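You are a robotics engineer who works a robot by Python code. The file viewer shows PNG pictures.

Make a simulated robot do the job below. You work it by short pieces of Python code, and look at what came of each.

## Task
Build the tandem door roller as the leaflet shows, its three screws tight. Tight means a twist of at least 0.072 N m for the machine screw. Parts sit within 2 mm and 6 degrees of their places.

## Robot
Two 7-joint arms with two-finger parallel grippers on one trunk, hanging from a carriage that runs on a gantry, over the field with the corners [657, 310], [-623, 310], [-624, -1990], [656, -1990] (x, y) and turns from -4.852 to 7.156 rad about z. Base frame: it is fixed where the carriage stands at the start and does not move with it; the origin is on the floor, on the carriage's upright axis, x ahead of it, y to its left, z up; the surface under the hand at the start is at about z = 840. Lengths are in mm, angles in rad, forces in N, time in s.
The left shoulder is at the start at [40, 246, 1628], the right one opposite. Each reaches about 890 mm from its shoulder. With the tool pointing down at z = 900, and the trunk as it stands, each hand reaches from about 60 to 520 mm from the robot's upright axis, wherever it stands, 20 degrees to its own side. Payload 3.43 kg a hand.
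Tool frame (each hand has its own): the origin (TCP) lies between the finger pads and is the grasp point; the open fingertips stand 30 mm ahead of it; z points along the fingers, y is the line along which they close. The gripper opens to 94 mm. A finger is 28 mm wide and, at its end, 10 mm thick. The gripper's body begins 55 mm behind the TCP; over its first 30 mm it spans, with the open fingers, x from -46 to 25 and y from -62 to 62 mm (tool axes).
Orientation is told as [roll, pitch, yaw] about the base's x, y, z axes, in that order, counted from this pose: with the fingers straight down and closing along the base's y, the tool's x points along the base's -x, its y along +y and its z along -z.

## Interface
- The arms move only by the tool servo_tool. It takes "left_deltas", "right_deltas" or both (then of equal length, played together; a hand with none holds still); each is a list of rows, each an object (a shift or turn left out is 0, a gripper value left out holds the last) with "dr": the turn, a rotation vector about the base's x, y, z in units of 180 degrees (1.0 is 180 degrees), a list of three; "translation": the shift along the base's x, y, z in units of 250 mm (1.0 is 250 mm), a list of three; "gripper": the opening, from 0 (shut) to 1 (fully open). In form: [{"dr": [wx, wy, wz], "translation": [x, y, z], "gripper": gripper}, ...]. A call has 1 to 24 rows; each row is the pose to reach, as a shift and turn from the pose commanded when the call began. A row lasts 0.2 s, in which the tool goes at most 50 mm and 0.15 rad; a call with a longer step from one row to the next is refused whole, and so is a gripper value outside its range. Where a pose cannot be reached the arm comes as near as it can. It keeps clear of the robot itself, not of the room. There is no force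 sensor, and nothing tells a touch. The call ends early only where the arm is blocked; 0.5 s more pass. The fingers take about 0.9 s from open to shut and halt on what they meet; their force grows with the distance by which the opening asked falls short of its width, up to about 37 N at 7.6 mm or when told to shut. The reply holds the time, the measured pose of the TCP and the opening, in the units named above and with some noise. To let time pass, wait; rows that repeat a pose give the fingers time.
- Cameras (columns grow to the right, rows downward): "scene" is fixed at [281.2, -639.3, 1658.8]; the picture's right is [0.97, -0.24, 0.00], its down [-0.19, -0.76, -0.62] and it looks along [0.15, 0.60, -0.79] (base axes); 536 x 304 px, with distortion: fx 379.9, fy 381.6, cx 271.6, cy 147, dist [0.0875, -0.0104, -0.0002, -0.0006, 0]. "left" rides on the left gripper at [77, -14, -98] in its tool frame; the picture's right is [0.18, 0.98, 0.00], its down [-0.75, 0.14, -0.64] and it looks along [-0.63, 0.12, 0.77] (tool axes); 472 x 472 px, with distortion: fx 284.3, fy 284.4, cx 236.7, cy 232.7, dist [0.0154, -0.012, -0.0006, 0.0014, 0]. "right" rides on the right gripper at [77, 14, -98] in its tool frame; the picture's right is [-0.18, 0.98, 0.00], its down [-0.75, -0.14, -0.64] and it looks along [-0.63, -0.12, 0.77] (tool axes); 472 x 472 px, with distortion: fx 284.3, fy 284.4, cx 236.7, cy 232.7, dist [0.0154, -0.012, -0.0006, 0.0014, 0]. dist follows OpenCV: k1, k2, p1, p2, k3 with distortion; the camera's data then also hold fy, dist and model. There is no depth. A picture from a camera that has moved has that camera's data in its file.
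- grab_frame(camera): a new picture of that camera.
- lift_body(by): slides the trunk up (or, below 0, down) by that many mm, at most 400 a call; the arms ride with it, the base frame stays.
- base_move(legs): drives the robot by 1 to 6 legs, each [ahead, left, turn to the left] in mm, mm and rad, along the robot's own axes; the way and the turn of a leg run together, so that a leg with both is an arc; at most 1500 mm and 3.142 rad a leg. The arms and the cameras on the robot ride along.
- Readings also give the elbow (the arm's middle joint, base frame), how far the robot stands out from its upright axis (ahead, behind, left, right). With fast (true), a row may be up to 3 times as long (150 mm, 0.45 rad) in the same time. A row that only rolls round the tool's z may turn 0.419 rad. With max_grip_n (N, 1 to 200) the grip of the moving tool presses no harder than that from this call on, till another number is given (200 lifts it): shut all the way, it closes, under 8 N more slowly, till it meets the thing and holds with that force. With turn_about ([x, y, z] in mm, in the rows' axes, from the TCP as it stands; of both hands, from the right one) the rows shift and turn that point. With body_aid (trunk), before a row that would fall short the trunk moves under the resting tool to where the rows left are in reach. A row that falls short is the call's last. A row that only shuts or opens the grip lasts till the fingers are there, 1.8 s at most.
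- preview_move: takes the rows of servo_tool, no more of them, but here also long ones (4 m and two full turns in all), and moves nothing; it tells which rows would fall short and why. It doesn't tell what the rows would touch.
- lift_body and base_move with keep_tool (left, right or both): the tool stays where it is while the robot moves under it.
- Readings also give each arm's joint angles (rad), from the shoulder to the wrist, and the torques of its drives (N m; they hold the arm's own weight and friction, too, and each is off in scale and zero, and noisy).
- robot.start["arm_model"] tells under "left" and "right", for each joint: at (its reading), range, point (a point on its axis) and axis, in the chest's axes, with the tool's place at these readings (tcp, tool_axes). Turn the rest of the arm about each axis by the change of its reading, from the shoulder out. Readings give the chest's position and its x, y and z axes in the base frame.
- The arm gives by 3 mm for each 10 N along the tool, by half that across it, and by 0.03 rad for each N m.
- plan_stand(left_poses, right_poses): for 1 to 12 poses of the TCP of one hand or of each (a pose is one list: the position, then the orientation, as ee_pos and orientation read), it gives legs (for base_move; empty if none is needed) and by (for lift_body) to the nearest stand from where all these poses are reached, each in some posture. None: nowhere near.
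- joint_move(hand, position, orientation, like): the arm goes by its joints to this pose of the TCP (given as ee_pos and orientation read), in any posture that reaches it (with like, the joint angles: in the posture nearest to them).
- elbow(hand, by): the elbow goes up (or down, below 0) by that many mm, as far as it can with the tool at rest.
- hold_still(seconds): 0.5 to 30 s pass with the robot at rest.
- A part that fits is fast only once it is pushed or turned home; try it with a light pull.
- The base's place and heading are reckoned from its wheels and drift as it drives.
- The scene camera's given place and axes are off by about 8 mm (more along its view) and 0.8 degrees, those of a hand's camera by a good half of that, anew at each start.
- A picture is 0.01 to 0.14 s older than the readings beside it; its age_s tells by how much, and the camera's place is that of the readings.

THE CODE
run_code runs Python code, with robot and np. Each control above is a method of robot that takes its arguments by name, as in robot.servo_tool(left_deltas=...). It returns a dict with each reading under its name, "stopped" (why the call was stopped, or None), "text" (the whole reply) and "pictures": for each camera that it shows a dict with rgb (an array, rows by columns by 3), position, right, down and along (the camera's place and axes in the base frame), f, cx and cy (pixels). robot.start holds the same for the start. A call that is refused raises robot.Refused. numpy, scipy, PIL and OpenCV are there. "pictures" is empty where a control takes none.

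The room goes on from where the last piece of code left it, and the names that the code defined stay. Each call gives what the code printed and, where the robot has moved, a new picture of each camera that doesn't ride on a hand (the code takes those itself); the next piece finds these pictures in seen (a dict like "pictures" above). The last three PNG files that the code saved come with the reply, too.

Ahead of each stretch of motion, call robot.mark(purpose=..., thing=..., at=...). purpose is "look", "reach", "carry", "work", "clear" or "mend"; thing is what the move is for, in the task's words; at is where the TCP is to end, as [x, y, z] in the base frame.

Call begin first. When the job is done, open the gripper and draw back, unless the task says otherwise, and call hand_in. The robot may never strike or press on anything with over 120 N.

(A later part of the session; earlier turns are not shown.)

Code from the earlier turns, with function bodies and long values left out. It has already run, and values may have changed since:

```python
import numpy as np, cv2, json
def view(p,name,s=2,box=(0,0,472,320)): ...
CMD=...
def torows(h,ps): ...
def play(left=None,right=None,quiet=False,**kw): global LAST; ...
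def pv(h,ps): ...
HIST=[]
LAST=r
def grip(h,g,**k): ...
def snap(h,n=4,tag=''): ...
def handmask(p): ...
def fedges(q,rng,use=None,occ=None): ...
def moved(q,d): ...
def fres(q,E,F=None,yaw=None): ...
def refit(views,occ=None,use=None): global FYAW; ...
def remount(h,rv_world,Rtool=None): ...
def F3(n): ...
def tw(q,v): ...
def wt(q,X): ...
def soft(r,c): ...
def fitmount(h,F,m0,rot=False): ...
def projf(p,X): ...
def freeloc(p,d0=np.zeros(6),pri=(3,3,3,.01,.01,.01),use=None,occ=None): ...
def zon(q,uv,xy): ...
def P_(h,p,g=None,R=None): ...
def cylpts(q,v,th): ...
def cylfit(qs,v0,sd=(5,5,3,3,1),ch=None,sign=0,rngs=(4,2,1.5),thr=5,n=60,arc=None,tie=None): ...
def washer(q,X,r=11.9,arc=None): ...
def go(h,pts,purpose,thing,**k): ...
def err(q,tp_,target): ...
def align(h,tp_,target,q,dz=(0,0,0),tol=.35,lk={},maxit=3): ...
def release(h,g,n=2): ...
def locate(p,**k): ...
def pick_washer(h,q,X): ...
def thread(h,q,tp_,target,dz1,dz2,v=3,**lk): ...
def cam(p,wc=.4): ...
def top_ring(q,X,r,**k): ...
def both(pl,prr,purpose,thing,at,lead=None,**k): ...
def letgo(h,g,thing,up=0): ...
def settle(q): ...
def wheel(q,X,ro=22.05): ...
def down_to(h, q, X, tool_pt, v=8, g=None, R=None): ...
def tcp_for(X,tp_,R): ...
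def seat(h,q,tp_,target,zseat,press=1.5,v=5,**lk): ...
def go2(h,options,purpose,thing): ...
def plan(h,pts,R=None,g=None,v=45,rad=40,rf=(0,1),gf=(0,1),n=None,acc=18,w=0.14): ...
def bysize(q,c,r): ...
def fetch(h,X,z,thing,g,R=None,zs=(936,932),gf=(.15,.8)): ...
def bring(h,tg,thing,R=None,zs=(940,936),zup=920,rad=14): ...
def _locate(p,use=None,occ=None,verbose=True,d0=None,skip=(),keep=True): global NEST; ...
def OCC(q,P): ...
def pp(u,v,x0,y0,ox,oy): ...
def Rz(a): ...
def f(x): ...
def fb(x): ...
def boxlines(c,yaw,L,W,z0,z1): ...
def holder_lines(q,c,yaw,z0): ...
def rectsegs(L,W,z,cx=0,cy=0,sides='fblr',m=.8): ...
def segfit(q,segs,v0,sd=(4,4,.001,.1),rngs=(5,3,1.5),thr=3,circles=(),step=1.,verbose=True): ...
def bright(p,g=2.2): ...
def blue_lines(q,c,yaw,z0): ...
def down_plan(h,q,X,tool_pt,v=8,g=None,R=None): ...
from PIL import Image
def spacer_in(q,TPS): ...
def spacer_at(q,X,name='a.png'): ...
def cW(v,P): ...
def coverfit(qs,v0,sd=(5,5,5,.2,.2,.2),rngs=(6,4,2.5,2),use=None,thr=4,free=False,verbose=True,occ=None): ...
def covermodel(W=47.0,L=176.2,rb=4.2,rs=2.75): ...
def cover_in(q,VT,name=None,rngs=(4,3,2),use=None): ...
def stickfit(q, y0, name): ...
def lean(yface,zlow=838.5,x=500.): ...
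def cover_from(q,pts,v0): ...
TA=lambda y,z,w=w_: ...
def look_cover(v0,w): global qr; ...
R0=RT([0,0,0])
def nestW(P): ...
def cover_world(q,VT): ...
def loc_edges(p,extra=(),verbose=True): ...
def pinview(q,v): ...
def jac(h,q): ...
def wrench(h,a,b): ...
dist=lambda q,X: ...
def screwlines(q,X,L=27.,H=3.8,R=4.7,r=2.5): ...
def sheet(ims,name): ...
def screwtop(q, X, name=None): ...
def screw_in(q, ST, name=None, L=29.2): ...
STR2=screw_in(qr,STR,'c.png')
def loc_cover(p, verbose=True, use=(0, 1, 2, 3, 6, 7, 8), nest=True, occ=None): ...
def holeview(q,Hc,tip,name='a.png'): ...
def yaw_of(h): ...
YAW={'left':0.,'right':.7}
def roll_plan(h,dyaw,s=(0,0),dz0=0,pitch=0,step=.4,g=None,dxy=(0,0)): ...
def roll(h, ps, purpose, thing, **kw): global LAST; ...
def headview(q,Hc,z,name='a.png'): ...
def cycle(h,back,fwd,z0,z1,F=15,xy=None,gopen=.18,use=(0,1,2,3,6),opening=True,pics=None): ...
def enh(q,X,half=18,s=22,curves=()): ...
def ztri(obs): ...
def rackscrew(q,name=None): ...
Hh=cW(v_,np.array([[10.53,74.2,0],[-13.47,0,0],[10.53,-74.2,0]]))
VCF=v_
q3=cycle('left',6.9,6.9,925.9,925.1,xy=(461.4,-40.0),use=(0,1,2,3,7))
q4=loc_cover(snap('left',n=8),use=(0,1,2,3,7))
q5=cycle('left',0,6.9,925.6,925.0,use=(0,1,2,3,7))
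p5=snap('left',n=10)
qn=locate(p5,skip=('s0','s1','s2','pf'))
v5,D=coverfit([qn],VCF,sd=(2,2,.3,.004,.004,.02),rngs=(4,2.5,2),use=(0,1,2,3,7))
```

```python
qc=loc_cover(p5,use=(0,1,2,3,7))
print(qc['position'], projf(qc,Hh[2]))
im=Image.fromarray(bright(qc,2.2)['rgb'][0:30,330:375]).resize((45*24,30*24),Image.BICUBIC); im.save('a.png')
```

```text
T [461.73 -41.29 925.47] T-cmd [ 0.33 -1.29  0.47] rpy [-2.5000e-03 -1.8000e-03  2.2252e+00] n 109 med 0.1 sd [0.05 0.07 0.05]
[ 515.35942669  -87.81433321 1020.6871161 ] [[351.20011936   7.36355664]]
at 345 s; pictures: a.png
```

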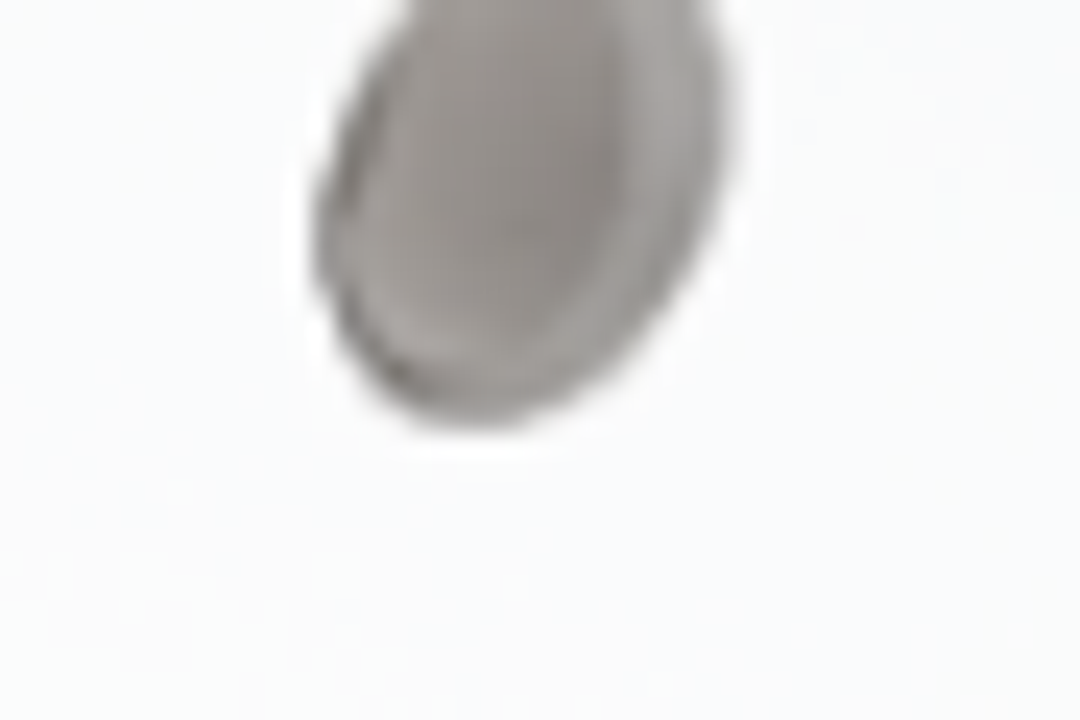

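```python
print(STR2)
STB=np.array(STR2[1] if np.ndim(STR2)==2 else STR2)
VCF=np.array([476.3,-41.2,893.65,0.0008,-0.005,-0.004])
Hh=cW(VCF,np.array([[10.53,74.2,0],[-13.47,0,0],[10.53,-74.2,0]])); print(Hh)
cl=CMD['left']['p'].copy()
RL=Rz(-1.57)@R0; RR=Rz(2.4)@R0
pl=plan('left',[cl+[0,0,35],[486,100,985]],R=RL,g=.5,v=30,rf=(.08,1),gf=(.3,1),rad=25)
tgt=np.array([486.9,-115.3,0])-(RR@STB)*[1,1,0]-[1.3,.5,0]; tgt[2]=955
pr=plan('right',[[740,-265,975],[560,-150,980],tgt+[0,0,18],tgt],R=RR,v=32,rf=(.1,.85),rad=30)
print(len(pl),len(pr),pv('left',pl),pv('right',pr),tgt)
for a,b in zip(pl+[pl[-1]]*9,pr): print(a['p'].round(),b['p'].round())
```

```text
(array([ 0.89659772, -0.0281104 , 24.40641882]), array([ 0.1713893 , -0.19083834, 53.6055353 ]))
[[ 487.12643368   32.95724189  893.76273437]
 [ 462.83027613  -41.14609343  893.58267202]
 [ 486.5331346  -115.44152343  893.6425312 ]]
20 17 every row is in reach right hand would fall short: row 16, 17 (row 16: the arm would meet the other arm; short by 10.0 mm and 0.0 rad; the last pose is in reach with the trunk moved by -150.0 mm; with body_aid the robot looks for a place from which the rows are in reach) [ 485.34471434 -115.82495583  955.        ]
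[461. -40. 934.] [ 778. -261.  956.]
[462. -39. 945.] [ 754. -263.  967.]
[462. -36. 953.] [ 733. -258.  973.]
[463. -30. 959.] [ 714. -249.  976.]
[465. -22. 963.] [ 696. -237.  976.]
[466. -13. 965.] [ 678. -225.  977.]
[468.  -5. 966.] [ 660. -214.  977.]
[469.   4. 968.] [ 642. -202.  978.]
[471.  13. 969.] [ 624. -191.  978.]
[472.  21. 971.] [ 605. -179.  979.]
[474.  30. 972.] [ 587. -167.  979.]
[475.  38. 974.] [ 569. -156.  979.]
[477.  47. 976.] [ 550. -146.  979.]
[478.  55. 977.] [ 531. -137.  977.]
[480.  64. 979.] [ 506. -125.  975.]
[481.  73. 980.] [ 486. -116.  964.]
[483.  81. 982.] [ 485. -116.  955.]
at 345 s; pictures: scene
```

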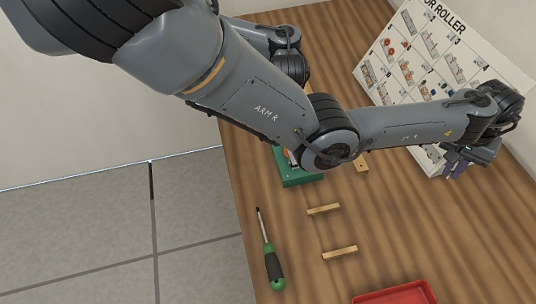

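```python
pr2=[P_('right',CMD['right']['p'])]*3+plan('right',[[740,-265,975],[560,-150,980],tgt+[0,0,18],tgt],R=RR,v=28,rf=(.1,.85),rad=30,n=20)
N=max(len(pl),len(pr2)); pl2=pl+[pl[-1]]*(N-len(pl)); print(N)
t=robot.preview_move(left_deltas=torows('left',pl2),right_deltas=torows('right',pr2))['text']; print(t)
if t=='every row is in reach':
    robot.mark(purpose='carry',thing='screw',at=[float(x) for x in tgt])
    play(left=pl2,right=pr2); YAW['left']=-1.57; YAW['right']=2.4
    print(LAST['text'])
    pL=snap('left',n=8); pR=snap('right',n=10)
    q=loc_cover(pR,use=(0,1,2,3)); print(tw(q,STB))
    view(pR,'a.png',s=3); view(pL,'c.png',s=3)
    holeview(q,Hh[2],STB,'b.png')
```

```text
23
every row is in reach
t350.6 left cmd [486. 100. 985.] err [ 1.4 -1.2  1.8] rot [ 0.    -0.003  0.002] w 47.0 q [-0.37, 0.014, -0.148, 2.058, -0.344, -1.695, -1.08] chest 1490.8
t350.6 right cmd [ 485.3 -115.8  955. ] err [-1.3  0.3 -0.8] rot [0.003 0.001 0.004] w 8.3 q [-0.162, -0.033, -0.374, 1.768, -0.993, -1.676, -1.052] chest 1490.8
clock: 350.6
left_ee_pos: [487.4, 98.8, 986.8]
left_orientation: [0.003, 0.0, -1.568]
left_gripper_width: 47.0
left_joint angles: [-0.37, 0.014, -0.148, 2.058, -0.344, -1.695, -1.08]
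left_joint torques: [2.66, -0.15, 0.21, 6.81, 0.05, -0.03, 0.03]
left_elbow: [135.6, 175.0, 1161.8]
right_ee_pos: [484.0, -115.5, 954.2]
right_orientation: [-0.002, -0.003, 2.404]
right_gripper_width: 8.3
right_joint angles: [-0.162, -0.033, -0.374, 1.768, -0.993, -1.676, -1.052]
right_joint torques: [6.94, -6.23, -0.55, 12.62, 0.33, 0.03, -0.2]
right_elbow: [202.0, -291.8, 1149.9]
left joints allow a turn about the tool's z of: [1.92, -4.887]
right joints allow a turn about the tool's z of: [5.76, -2.269]
trunk travel left (down, up): [-643.0, 138.0]
robot x, y, heading: [190.5, -67.5, -0.007]
stands out: [367.0, 117.0, 305.0, 307.0]
chest position: [187.9, -67.9, 1490.8]
chest axes: [[1.0, -0.0047, 0.0], [0.0047, 1.0, 0.0], [0.0, 0.0, 1.0]]
T [ 484.6  -116.26  953.93] T-cmd [-0.75 -0.43 -1.07] rpy [ 1.0000e-04 -1.4000e-03  2.4028e+00] n 81 med 0.1 sd [0.12 0.07 0.25]
[ 484.79338148 -116.18921506  900.3196886 ]
at 351 s; pictures: scene, a.png, c.png, b.png
```

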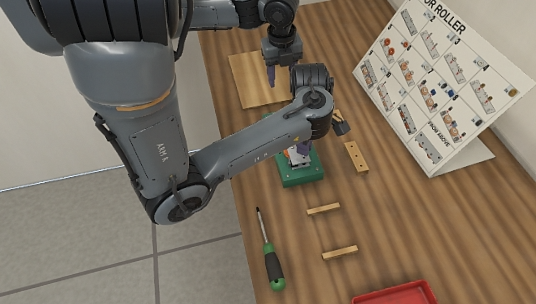

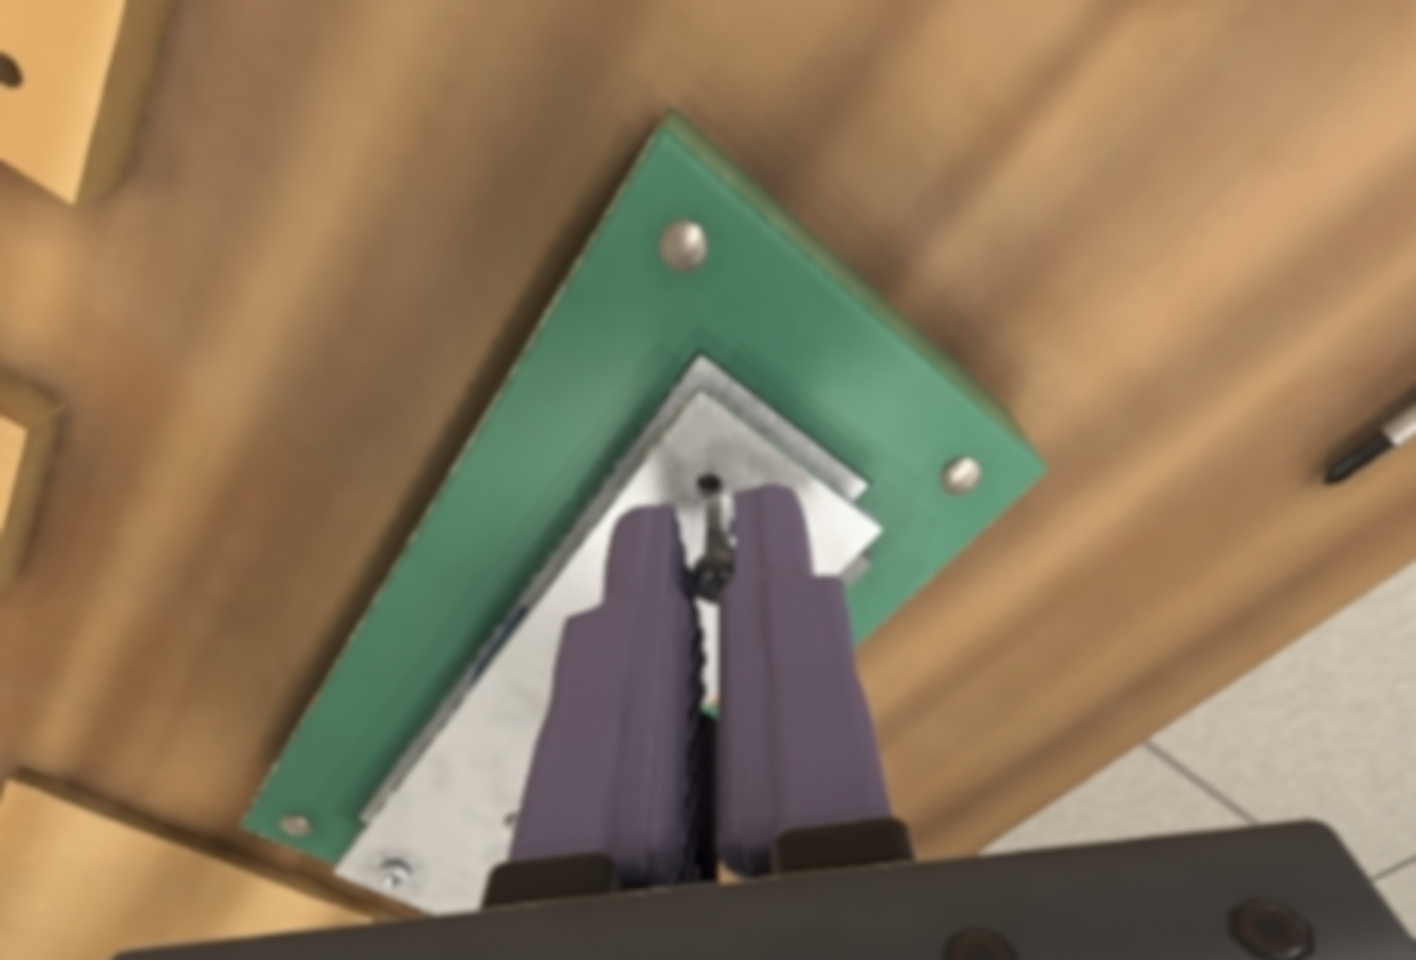

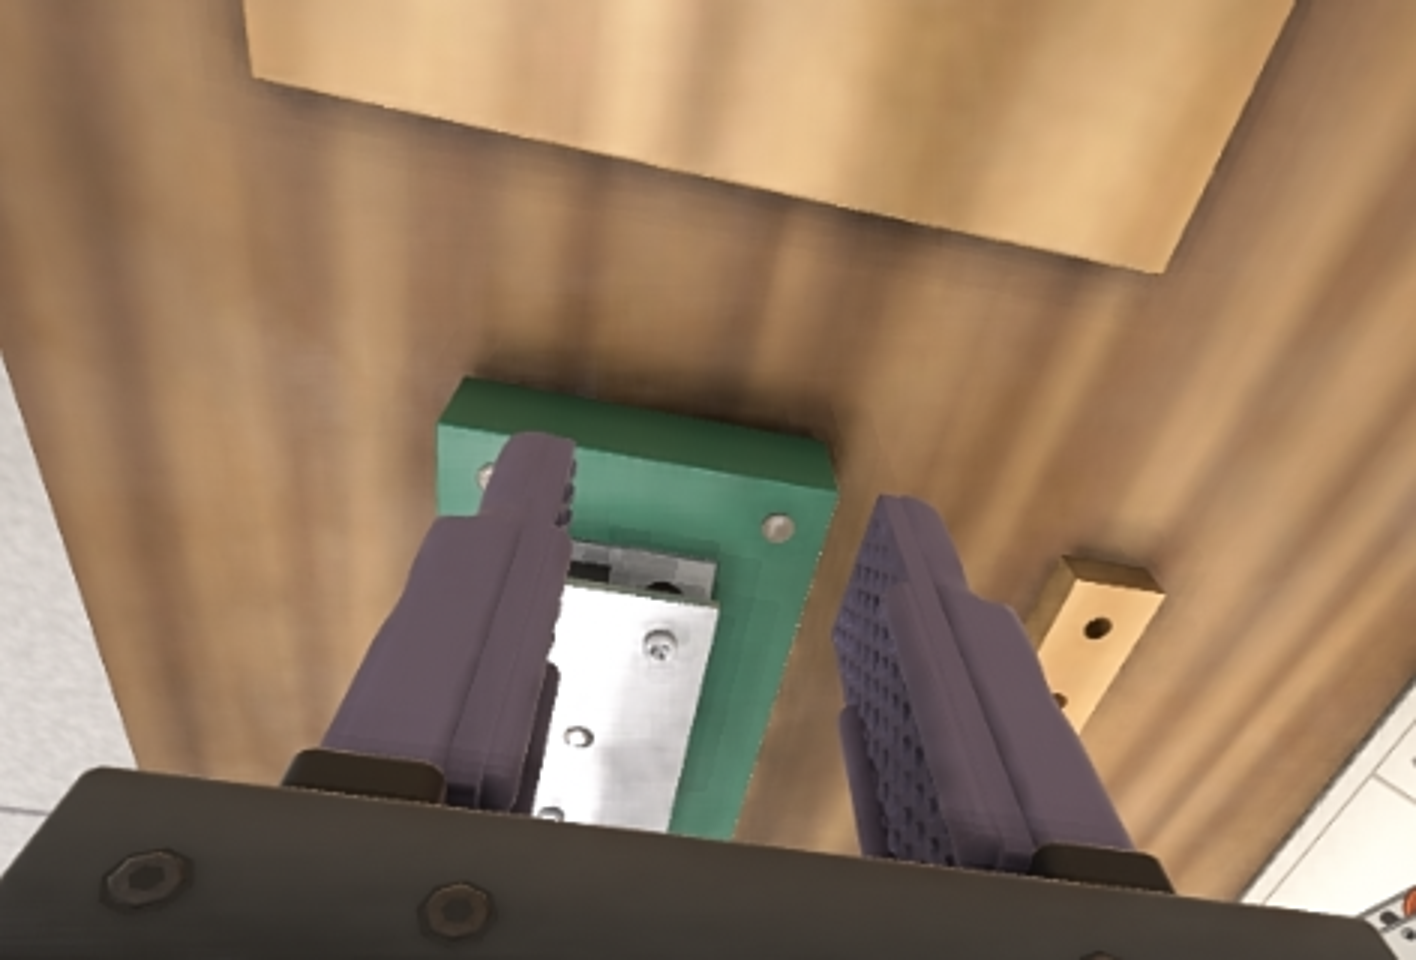

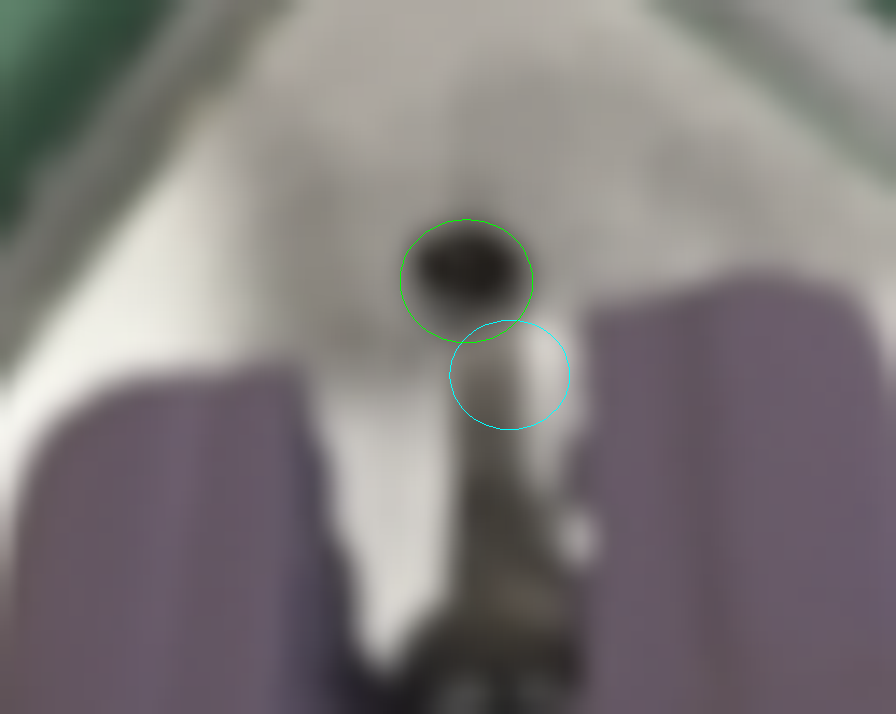

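```python
qn=locate(pR,skip=('s0','s1','s2','pf'))
v6,D=coverfit([qn],VCF,sd=(2,2,.1,.002,.002,.02),rngs=(3,2.5,2),use=(0,1,2,3))
c=CMD['right']['p'].copy()
go('right',[c+[1.6,0.7,-5.3]],'carry','screw',v=4)
p=snap('right',n=10); q=loc_cover(p,use=(0,1,2,3)); 
print(tw(q,STB)); qn=locate(p,skip=('s0','s1','s2','pf')); print(tw(qn,STB))
holeview(q,Hh[2],STB,'b.png')
```

```text
loc T [ 485.67 -116.33  954.31] T-cmd [ 0.33 -0.51 -0.69] rpy [ 1.2000e-03 -1.2000e-03  2.4039e+00] med 0.15 n 75 sd [0.3  0.08 0.39] nest [0.153 0.062 0.001] r2 r3 r4 pr fl 
cover [477.15 -41.32 893.71] rpy [ 0.0032 -0.0051 -0.0037] dims [ 47.   176.2    4.2    2.75] sd [0.038 0.062 0.088 0.001 0.002 0.001] med 0.1 [82]
t351.3 right cmd [ 486.9 -115.1  949.7] err [-1.5  0.9 -0.5] rot [ 0.005 -0.     0.004] w 8.3 q [-0.147, -0.017, -0.389, 1.747, -0.988, -1.655, -1.038] chest 1490.8
T [ 486.55 -115.23  948.77] T-cmd [-0.39 -0.1  -0.93] rpy [-1.4000e-03 -2.4000e-03  2.4018e+00] n 75 med 0.13 sd [0.12 0.07 0.25]
[ 486.76808471 -115.06012451  895.16703721]
loc T [ 487.66 -115.29  949.04] T-cmd [ 0.71 -0.16 -0.66] rpy [-1.1000e-03 -2.5000e-03  2.4035e+00] med 0.12 n 78 sd [0.29 0.07 0.36] nest [0.128 0.225 0.   ] r2 r3 r4 pr fl 
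[ 487.85729745 -115.12600624  895.43180021]
at 351 s; pictures: scene, b.png
```

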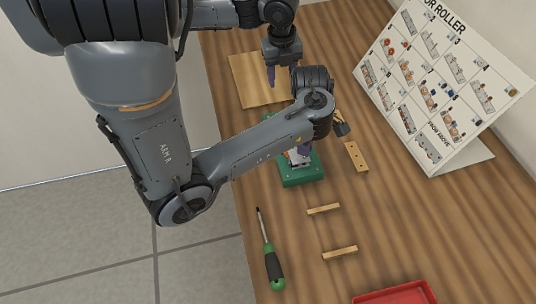

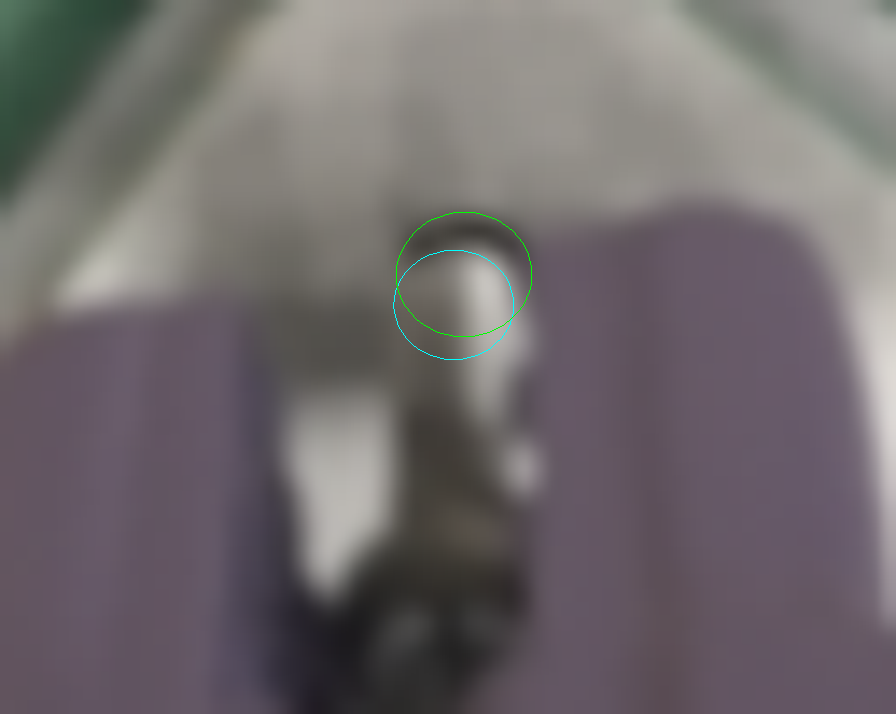

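```python
c=CMD['right']['p'].copy()
go('right',[c+[0,-0.1,-6]],'carry','screw',v=2.5)
p=snap('right',n=10); q=loc_cover(p,use=(0,1,2,3)); 
print(tw(q,STB)); print(wrench('right',HIST[-2],HIST[-1]))
holeview(q,Hh[2],STB,'b.png')
```

```text
t352.5 right cmd [ 486.9 -115.2  943.7] err [-1.1 -0.7  1.7] rot [0.003 0.001 0.004] w 8.3 q [-0.138, -0.003, -0.403, 1.733, -0.983, -1.637, -1.026] chest 1490.8
T [ 486.71 -115.81  944.43] T-cmd [-0.23 -0.59  0.73] rpy [-1.2000e-03 -2.8000e-03  2.4032e+00] n 69 med 0.12 sd [0.12 0.15 0.32]
[ 486.89937347 -115.64014335  890.82917433]
(array([ 1.1357776 ,  0.75572017, -0.11077381, -0.15961576,  0.44956983,
        0.070994  ]), array([0.97353521, 1.37830111, 2.42145103, 0.3694411 , 0.61371465,
       0.02977172]))
at 353 s; pictures: scene, b.png
```

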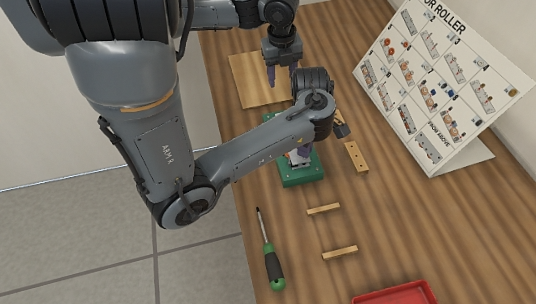

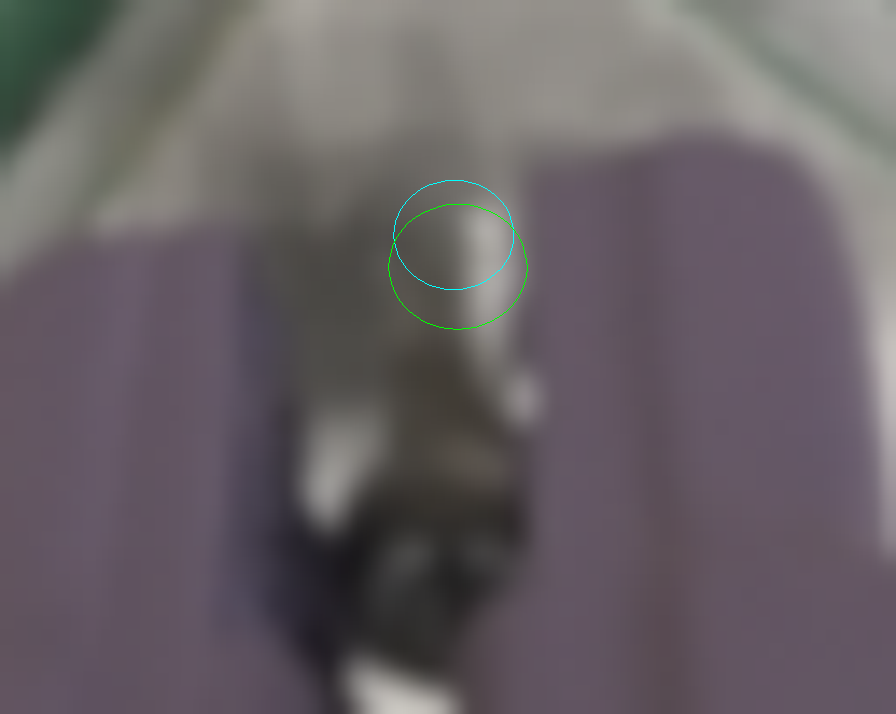

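```python
c=CMD['right']['p'].copy()
go('right',[c+[0.1,0.4,-3]],'carry','screw',v=2)
p=snap('right',n=10); q=loc_cover(p,use=(0,1,2,3)); 
print(tw(q,STB)); print(wrench('right',HIST[-3],HIST[-1]))
holeview(q,Hh[2],STB,'b.png')
```

```text
t353.3 right cmd [ 487.  -114.8  940.7] err [-1.6  0.   0.9] rot [0.003 0.001 0.004] w 8.3 q [-0.131, 0.009, -0.414, 1.723, -0.979, -1.623, -1.018] chest 1490.8
T [ 486.53 -116.01  941.08] T-cmd [-0.51 -1.18  0.38] rpy [-1.3000e-03 -2.0000e-03  2.4024e+00] n 65 med 0.12 sd [0.12 0.15 0.31]
[ 486.7558349  -115.85785091  887.47488849]
(array([-1.48779907, -1.53459504,  3.94197482,  0.3730481 ,  1.00121356,
        0.05885472]), array([0.91264047, 1.36784359, 2.48128728, 0.36764285, 0.66934561,
       0.02963761]))
at 353 s; pictures: scene, b.png
```

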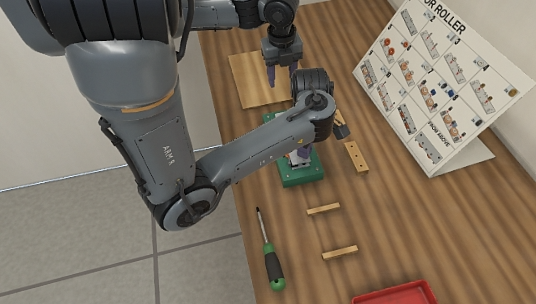

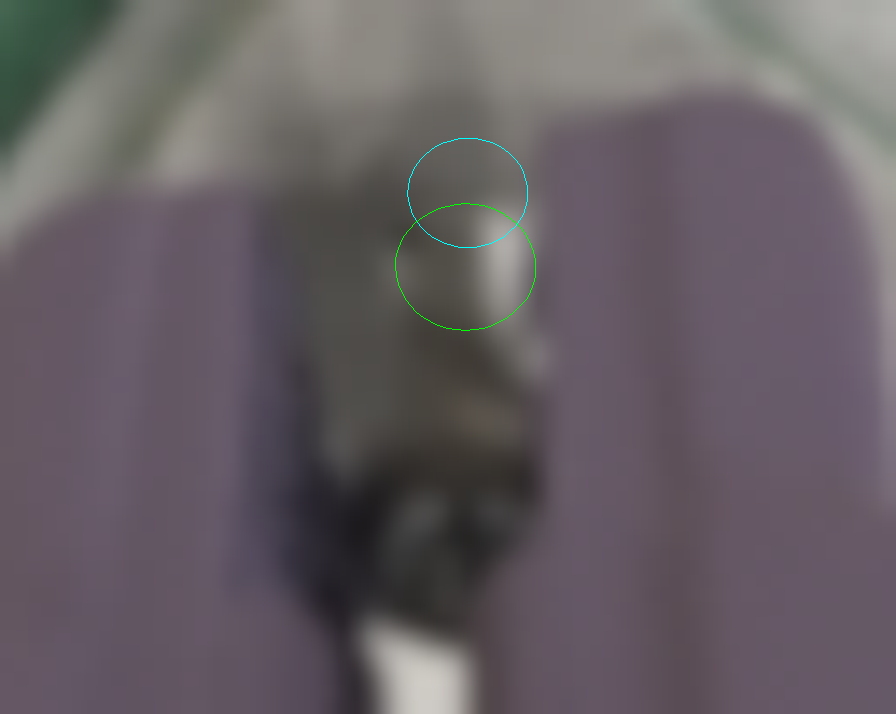

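```python
c=CMD['right']['p'].copy()
go('right',[c+[-0.3,0.6,-4],c+[-0.4,0.7,-13.7]],'carry','screw',v=4,rad=.2)
p=snap('right',n=10); q=loc_cover(p,use=(0,1,2,3)); 
print(tw(q,STB)); print(wrench('right',HIST[-4],HIST[-1])); qn=locate(p,skip=('s0','s1','s2','pf')); print(tw(qn,STB))
headview(q,Hh[2],tw(q,STB)[2]+29.2,'b.png'); view(p,'a.png',s=3)
```

```text
t354.5 right cmd [ 486.6 -114.1  927. ] err [-1.1  0.   0.3] rot [0.002 0.002 0.004] w 8.3 q [-0.098, 0.051, -0.469, 1.677, -0.955, -1.569, -0.981] chest 1490.8
T [ 485.92 -114.94  926.83] T-cmd [-0.73 -0.81 -0.17] rpy [ 1.6000e-03 -1.9000e-03  2.3964e+00] n 48 med 0.1 sd [0.12 0.12 0.28]
[ 486.03932887 -114.90284703  873.22649138]
(array([-0.42028747,  1.41238424, -1.96096986, -0.57381774, -0.02248359,
        0.04047863]), array([0.73613786, 1.26307576, 2.54739964, 0.33406311, 0.87861947,
       0.02926191]))
loc T [ 487.62 -114.89  926.97] T-cmd [ 0.98 -0.77 -0.03] rpy [ 3.0000e-03 -1.9000e-03  2.4029e+00] med 0.1 n 74 sd [0.27 0.07 0.33] nest [ 0.099  0.212 -0.   ] r2 r3 r4 pr fl 
[ 487.69623828 -114.91970042  873.36329449]
at 355 s; pictures: scene, b.png, a.png
```

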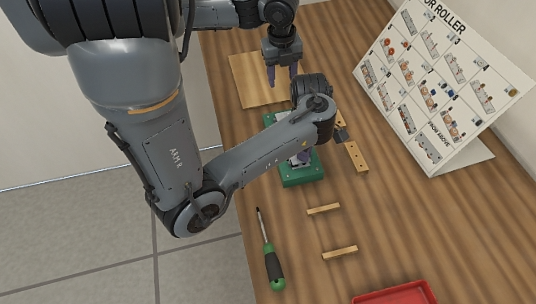

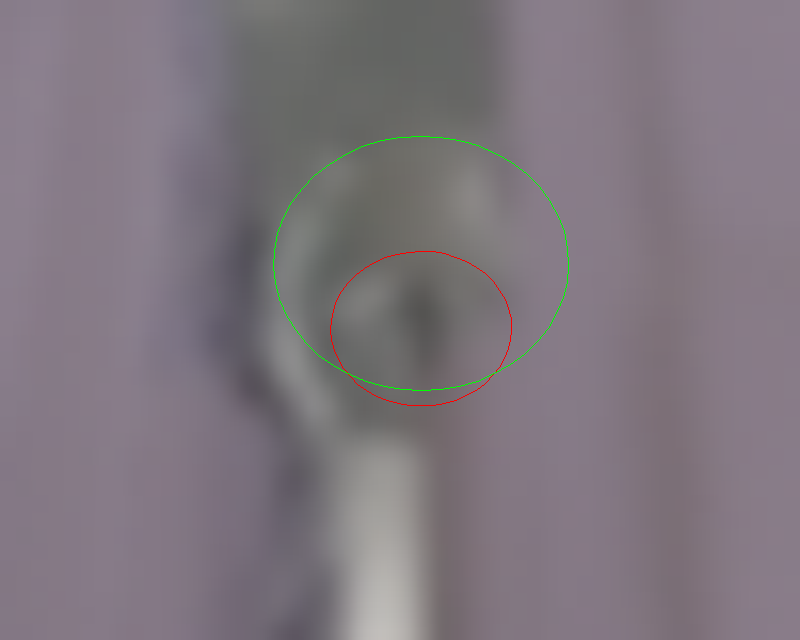

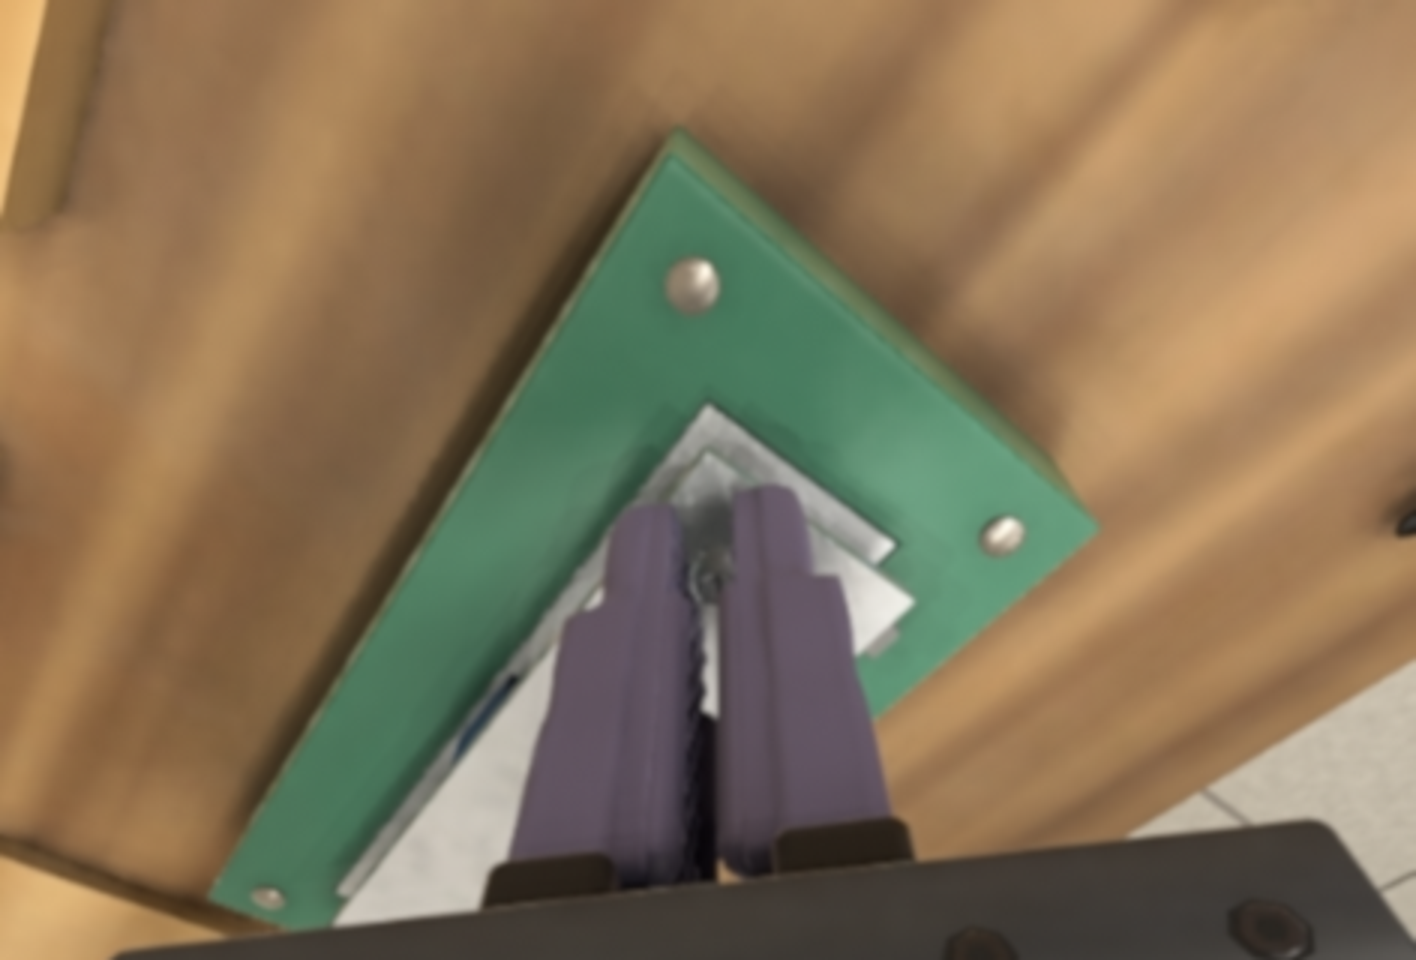

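```python
print([l for l in LAST['text'].split('\n') if 'allow' in l])
ps=[P_('right',CMD['right']['p']+[-0.7,0,-1.4])]
robot.mark(purpose='work',thing='screw',at=[float(x) for x in ps[-1]['p']])
play(right=ps)
roll('right',roll_plan('right',-5.3,s=(.4,-.15),dz0=-0.4,pitch=0.5,step=.41),'work','screw')
p=snap('right',n=10); q=loc_cover(p,use=(0,1,2,3)); qn=locate(p,skip=('s0','s1','s2','pf'))
print(tw(q,STB),tw(qn,STB)); print(wrench('right',HIST[-3],HIST[-1]))
headview(q,Hh[2],900.8,'b.png'); view(p,'a.png',s=3)
```

```text
["right joints allow a turn about the tool's z of: [5.934, -2.443]"]
t355.0 right cmd [ 485.9 -114.1  925.6] err [-1.2 -0.7  0.7] rot [0.003 0.001 0.004] w 8.3 q [-0.094, 0.058, -0.475, 1.674, -0.951, -1.559, -0.977] chest 1490.8
t358.2 yaw -2.90 cmd [ 486.  -114.5  924.8] err [-1.6 -0.8  1.1] rot [ 0.     0.    -0.001] w 8.3 q [-0.051, 0.026, -0.871, 1.618, 1.267, -1.548, 2.499] tq [7.69, -6.24, -0.05, 11.84, 0.46, -0.03, -0.14]
["right joints allow a turn about the tool's z of: [0.698, -6.283]"]
T [ 485.26 -115.34  923.94] T-cmd [-0.73 -0.82 -0.84] rpy [ 5.000e-04  7.000e-04 -2.904e+00] n 68 med 0.09 sd [0.12 0.14 0.25]
loc T [ 487.43 -114.59  926.28] T-cmd [ 1.44 -0.06  1.5 ] rpy [-2.0000e-04  3.0000e-04 -2.8997e+00] med 0.11 n 43 sd [0.49 0.4  1.14] nest [ 0.064  0.207 -0.001] r4 fr 
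[ 485.42500415 -115.13639005  870.33090375] [ 487.56379049 -114.34385486  872.67708624]
(array([ 0.15485561,  0.20543899,  5.29309819, -1.11730955,  0.06752778,
        0.0231452 ]), array([0.98891023, 0.76435883, 3.77453474, 1.22849294, 0.45123238,
       0.02939132]))
at 358 s; pictures: scene, b.png, a.png
```

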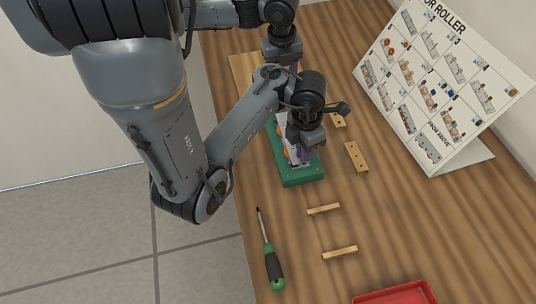

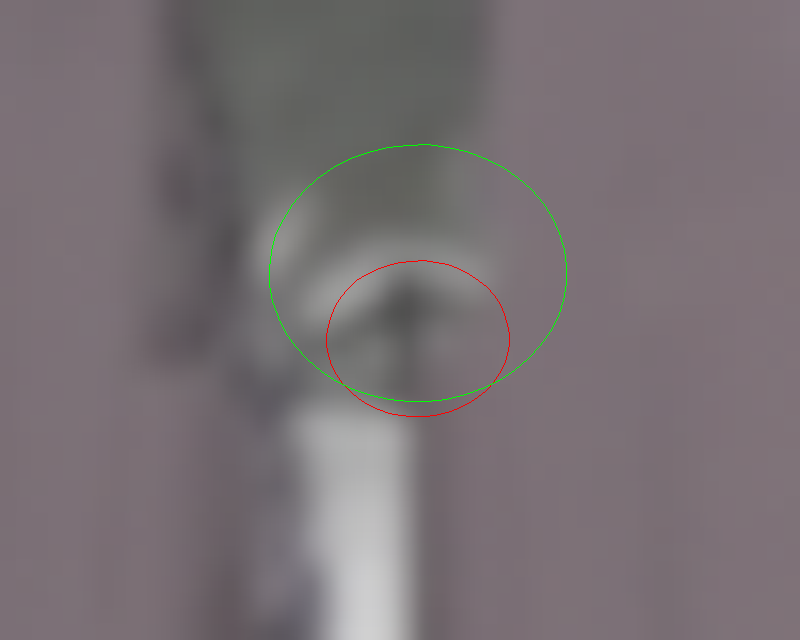

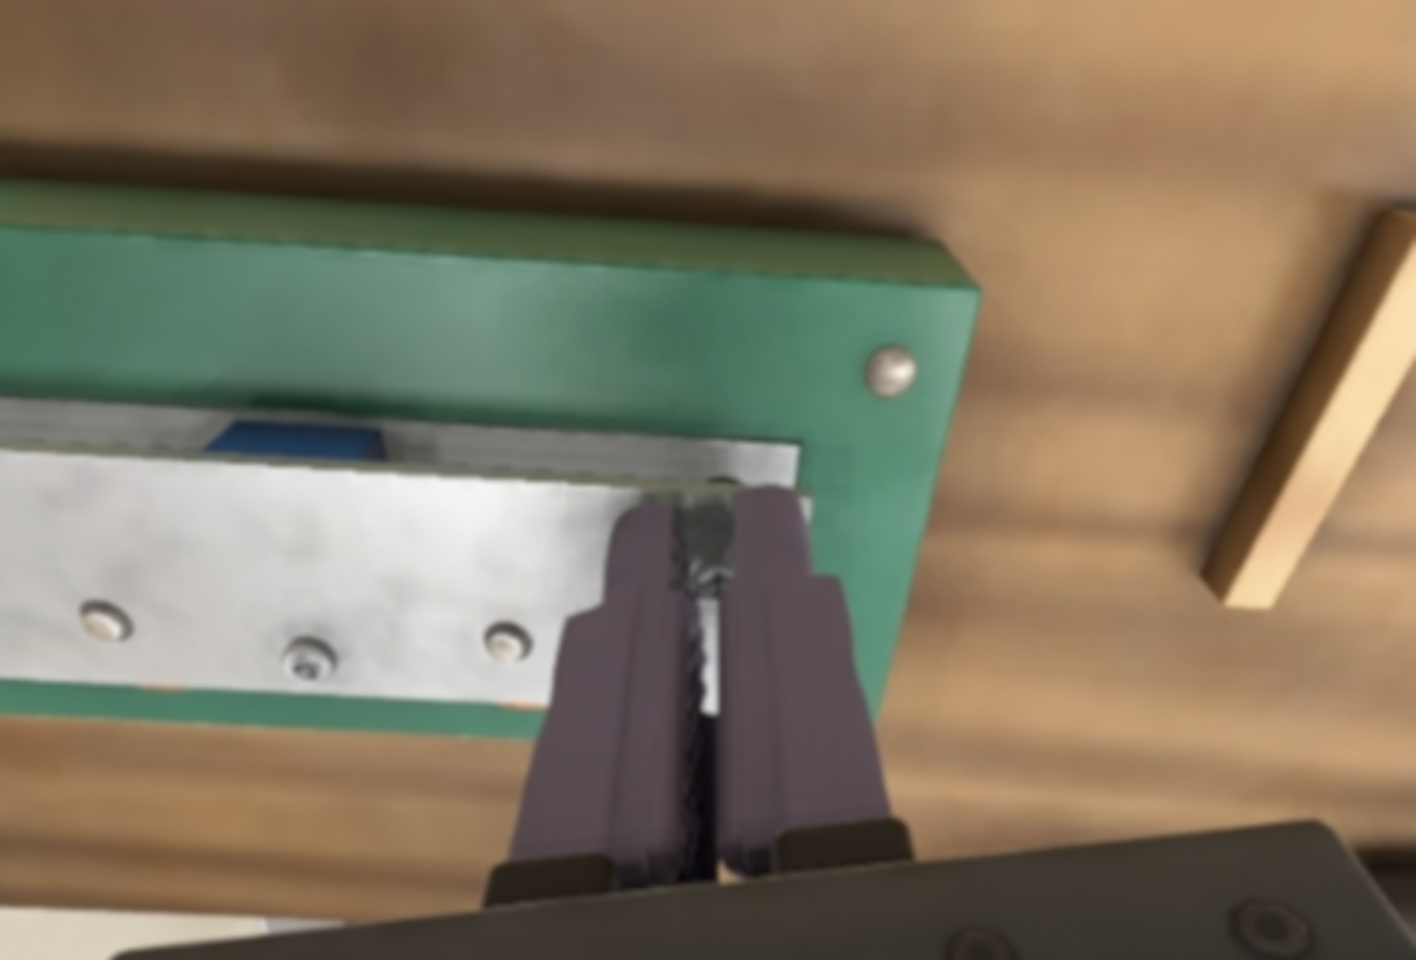

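```python
grip('right',.18)
qb1=loc_cover(snap('right',n=10),use=(0,1,2,3)); headview(qb1,Hh[2],900.8,'a.png')
qb2=cycle('right',6.9,6.9,926.0,925.0,xy=(486.2,-114.5),use=(0,1,2,3))
headview(qb2,Hh[2],900.8,'b.png')
```

```text
t358.9 right cmd [ 486.  -114.5  924.8] err [-1.7  0.1  1.1] rot [ 0.001 -0.001 -0.004] w 16.9 q [-0.051, 0.024, -0.871, 1.616, 1.269, -1.548, 2.501] chest 1490.7
T [ 485.16 -114.19  923.87] T-cmd [-0.83  0.33 -0.91] rpy [-3.0000e-04  1.4000e-03 -2.9075e+00] n 72 med 0.1 sd [0.11 1.5  0.24]
t362.9 yaw 4.00 cmd [ 486.2 -114.5  926. ] err [-1.8 -0.6  0. ] rot [-0.002 -0.004  0.001] w 17.4 q [-0.047, 0.045, -0.464, 1.627, -1.218, -1.552, -2.321] tq [9.25, -5.08, 0.19, 12.07, 0.34, 0.15, -0.2]
["right joints allow a turn about the tool's z of: [6.283, -0.873]"]
t364.0 right cmd [ 486.2 -114.5  926. ] err [-1.9 -0.6  0. ] rot [-0.001 -0.002  0.003] w 8.2 q [-0.045, 0.045, -0.463, 1.627, -1.22, -1.552, -2.321] chest 1490.8
   tq [ 9.05 -5.12 -0.09 12.16  0.46  0.17 -0.15]
t368.0 yaw -2.90 cmd [ 486.2 -114.5  925. ] err [-1.5 -0.7  1.1] rot [ 0.004  0.002 -0.   ] w 8.2 q [-0.054, 0.028, -0.866, 1.623, 1.243, -1.55, 2.517] tq [7.34, -6.95, 0.42, 11.62, 0.35, 0.11, -0.16]
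["right joints allow a turn about the tool's z of: [0.698, -6.283]"]
t368.5 right cmd [ 486.2 -114.5  925. ] err [-1.6 -0.6  1.1] rot [ 0.004  0.002 -0.001] w 17.1 q [-0.054, 0.028, -0.866, 1.621, 1.244, -1.55, 2.517] chest 1490.7
   tq [ 7.97 -6.21  0.08 12.02  0.38  0.09 -0.19]
T [ 485.82 -114.91  924.14] T-cmd [-0.38 -0.41 -0.86] rpy [-2.4000e-03 -1.0000e-04 -2.9005e+00] n 71 med 0.09 sd [0.12 1.5  0.25]
at 369 s; pictures: scene, a.png, b.png
```

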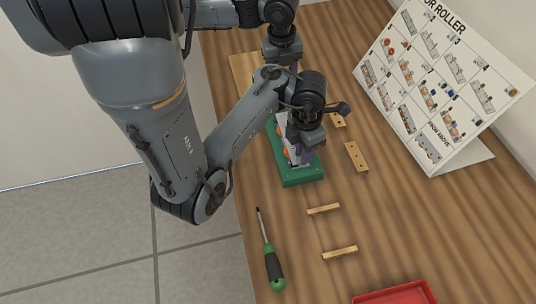

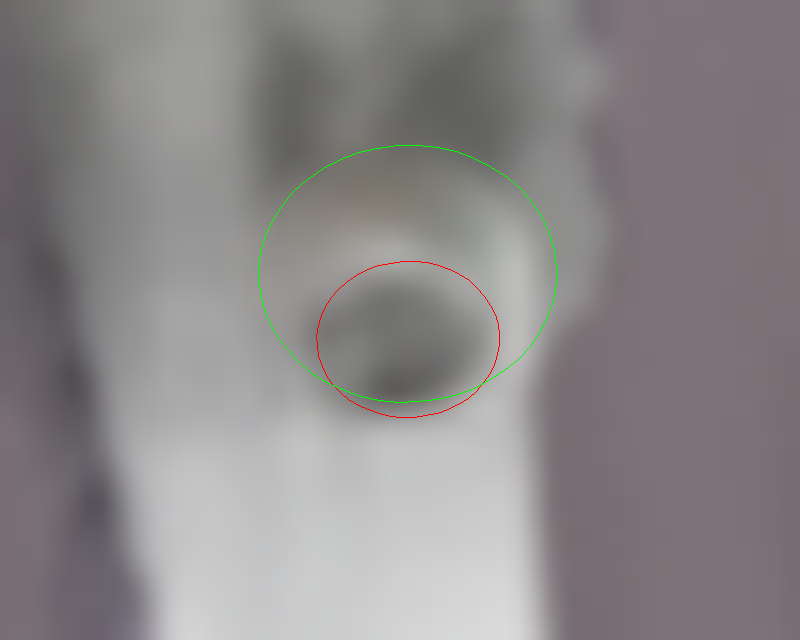

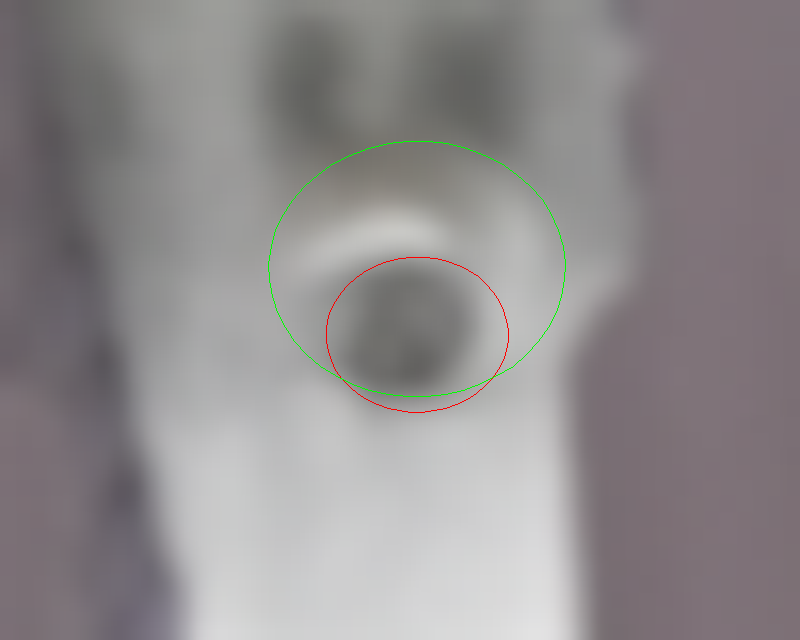

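```python
qb3=cycle('right',6.9,6.9,925.8,925.0,xy=(486.2,-114.5),use=(0,1,2,3))
headview(qb3,Hh[2],899.1,'a.png')
qb4=cycle('right',6.9,6.9,925.5,925.0,xy=(486.2,-114.5),use=(0,1,2,3))
headview(qb4,Hh[2],898.2,'b.png')
```

```text
t372.6 yaw 4.00 cmd [ 486.2 -114.5  925.8] err [-0.5  0.2 -0.3] rot [-0.005  0.     0.   ] w 17.1 q [-0.047, 0.04, -0.459, 1.623, -1.213, -1.555, -2.334] tq [8.51, -5.72, 0.54, 12.22, 0.35, 0.02, -0.14]
["right joints allow a turn about the tool's z of: [6.283, -0.873]"]
t373.5 right cmd [ 486.2 -114.5  925.8] err [-0.8  0.2 -0.3] rot [-0.004  0.001  0.   ] w 8.3 q [-0.047, 0.04, -0.459, 1.623, -1.215, -1.555, -2.332] chest 1491.0
   tq [ 9.43 -4.94  0.37 11.86  0.43  0.08 -0.15]
t377.5 yaw -2.90 cmd [ 486.2 -114.5  925. ] err [-0.8 -0.2  0.3] rot [-0.003 -0.002 -0.002] w 8.1 q [-0.051, 0.028, -0.873, 1.618, 1.255, -1.546, 2.515] tq [6.07, -6.85, -0.33, 10.49, 0.42, 0.0, -0.13]
["right joints allow a turn about the tool's z of: [0.698, -6.283]"]
t378.2 right cmd [ 486.2 -114.5  925. ] err [0.1 0.1 0.8] rot [-0.002 -0.004 -0.011] w 16.8 q [-0.051, 0.028, -0.873, 1.618, 1.26, -1.546, 2.517] chest 1490.8
   tq [ 5.87 -6.96 -0.96 10.9   0.34 -0.21 -0.15]
T [ 486.4  -114.51  924.17] T-cmd [ 0.2  -0.01 -0.83] rpy [ 0.0032  0.004  -2.909 ] n 72 med 0.09 sd [0.12 1.5  0.25]
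t382.2 yaw 4.00 cmd [ 486.2 -114.5  925.5] err [-1.6  0.8 -0.5] rot [-0.002  0.002  0.004] w 17.1 q [-0.037, 0.04, -0.457, 1.614, -1.264, -1.552, -2.288] tq [9.11, -5.74, 0.63, 11.7, 0.33, 0.05, -0.17]
["right joints allow a turn about the tool's z of: [6.283, -0.873]"]
t383.4 right cmd [ 486.2 -114.5  925.5] err [-2.   0.9 -0.4] rot [-0.001  0.003  0.004] w 8.3 q [-0.038, 0.038, -0.456, 1.613, -1.265, -1.553, -2.286] chest 1491.1
   tq [ 9.13 -5.62  0.93 11.96  0.36 -0.08 -0.22]
t387.5 yaw -2.90 cmd [ 486.2 -114.5  925. ] err [-1.2  0.9 -0.1] rot [-0.    -0.002 -0.004] w 8.2 q [-0.052, 0.035, -0.871, 1.627, 1.218, -1.552, 2.553] tq [6.19, -6.43, -0.69, 10.73, 0.37, -0.31, -0.17]
["right joints allow a turn about the tool's z of: [0.698, -6.283]"]
t388.0 right cmd [ 486.2 -114.5  925. ] err [-0.5  0.7  0.7] rot [-0.001 -0.     0.002] w 17.0 q [-0.052, 0.037, -0.874, 1.627, 1.223, -1.553, 2.546] chest 1490.4
   tq [ 7.91 -6.27 -0.15 12.08  0.41 -0.05 -0.2 ]
T [ 485.58 -114.19  923.98] T-cmd [-0.62  0.31 -1.02] rpy [ 1.8000e-03  1.1000e-03 -2.8989e+00] n 71 med 0.13 sd [0.13 1.5  0.25]
at 388 s; pictures: scene, a.png, b.png
```

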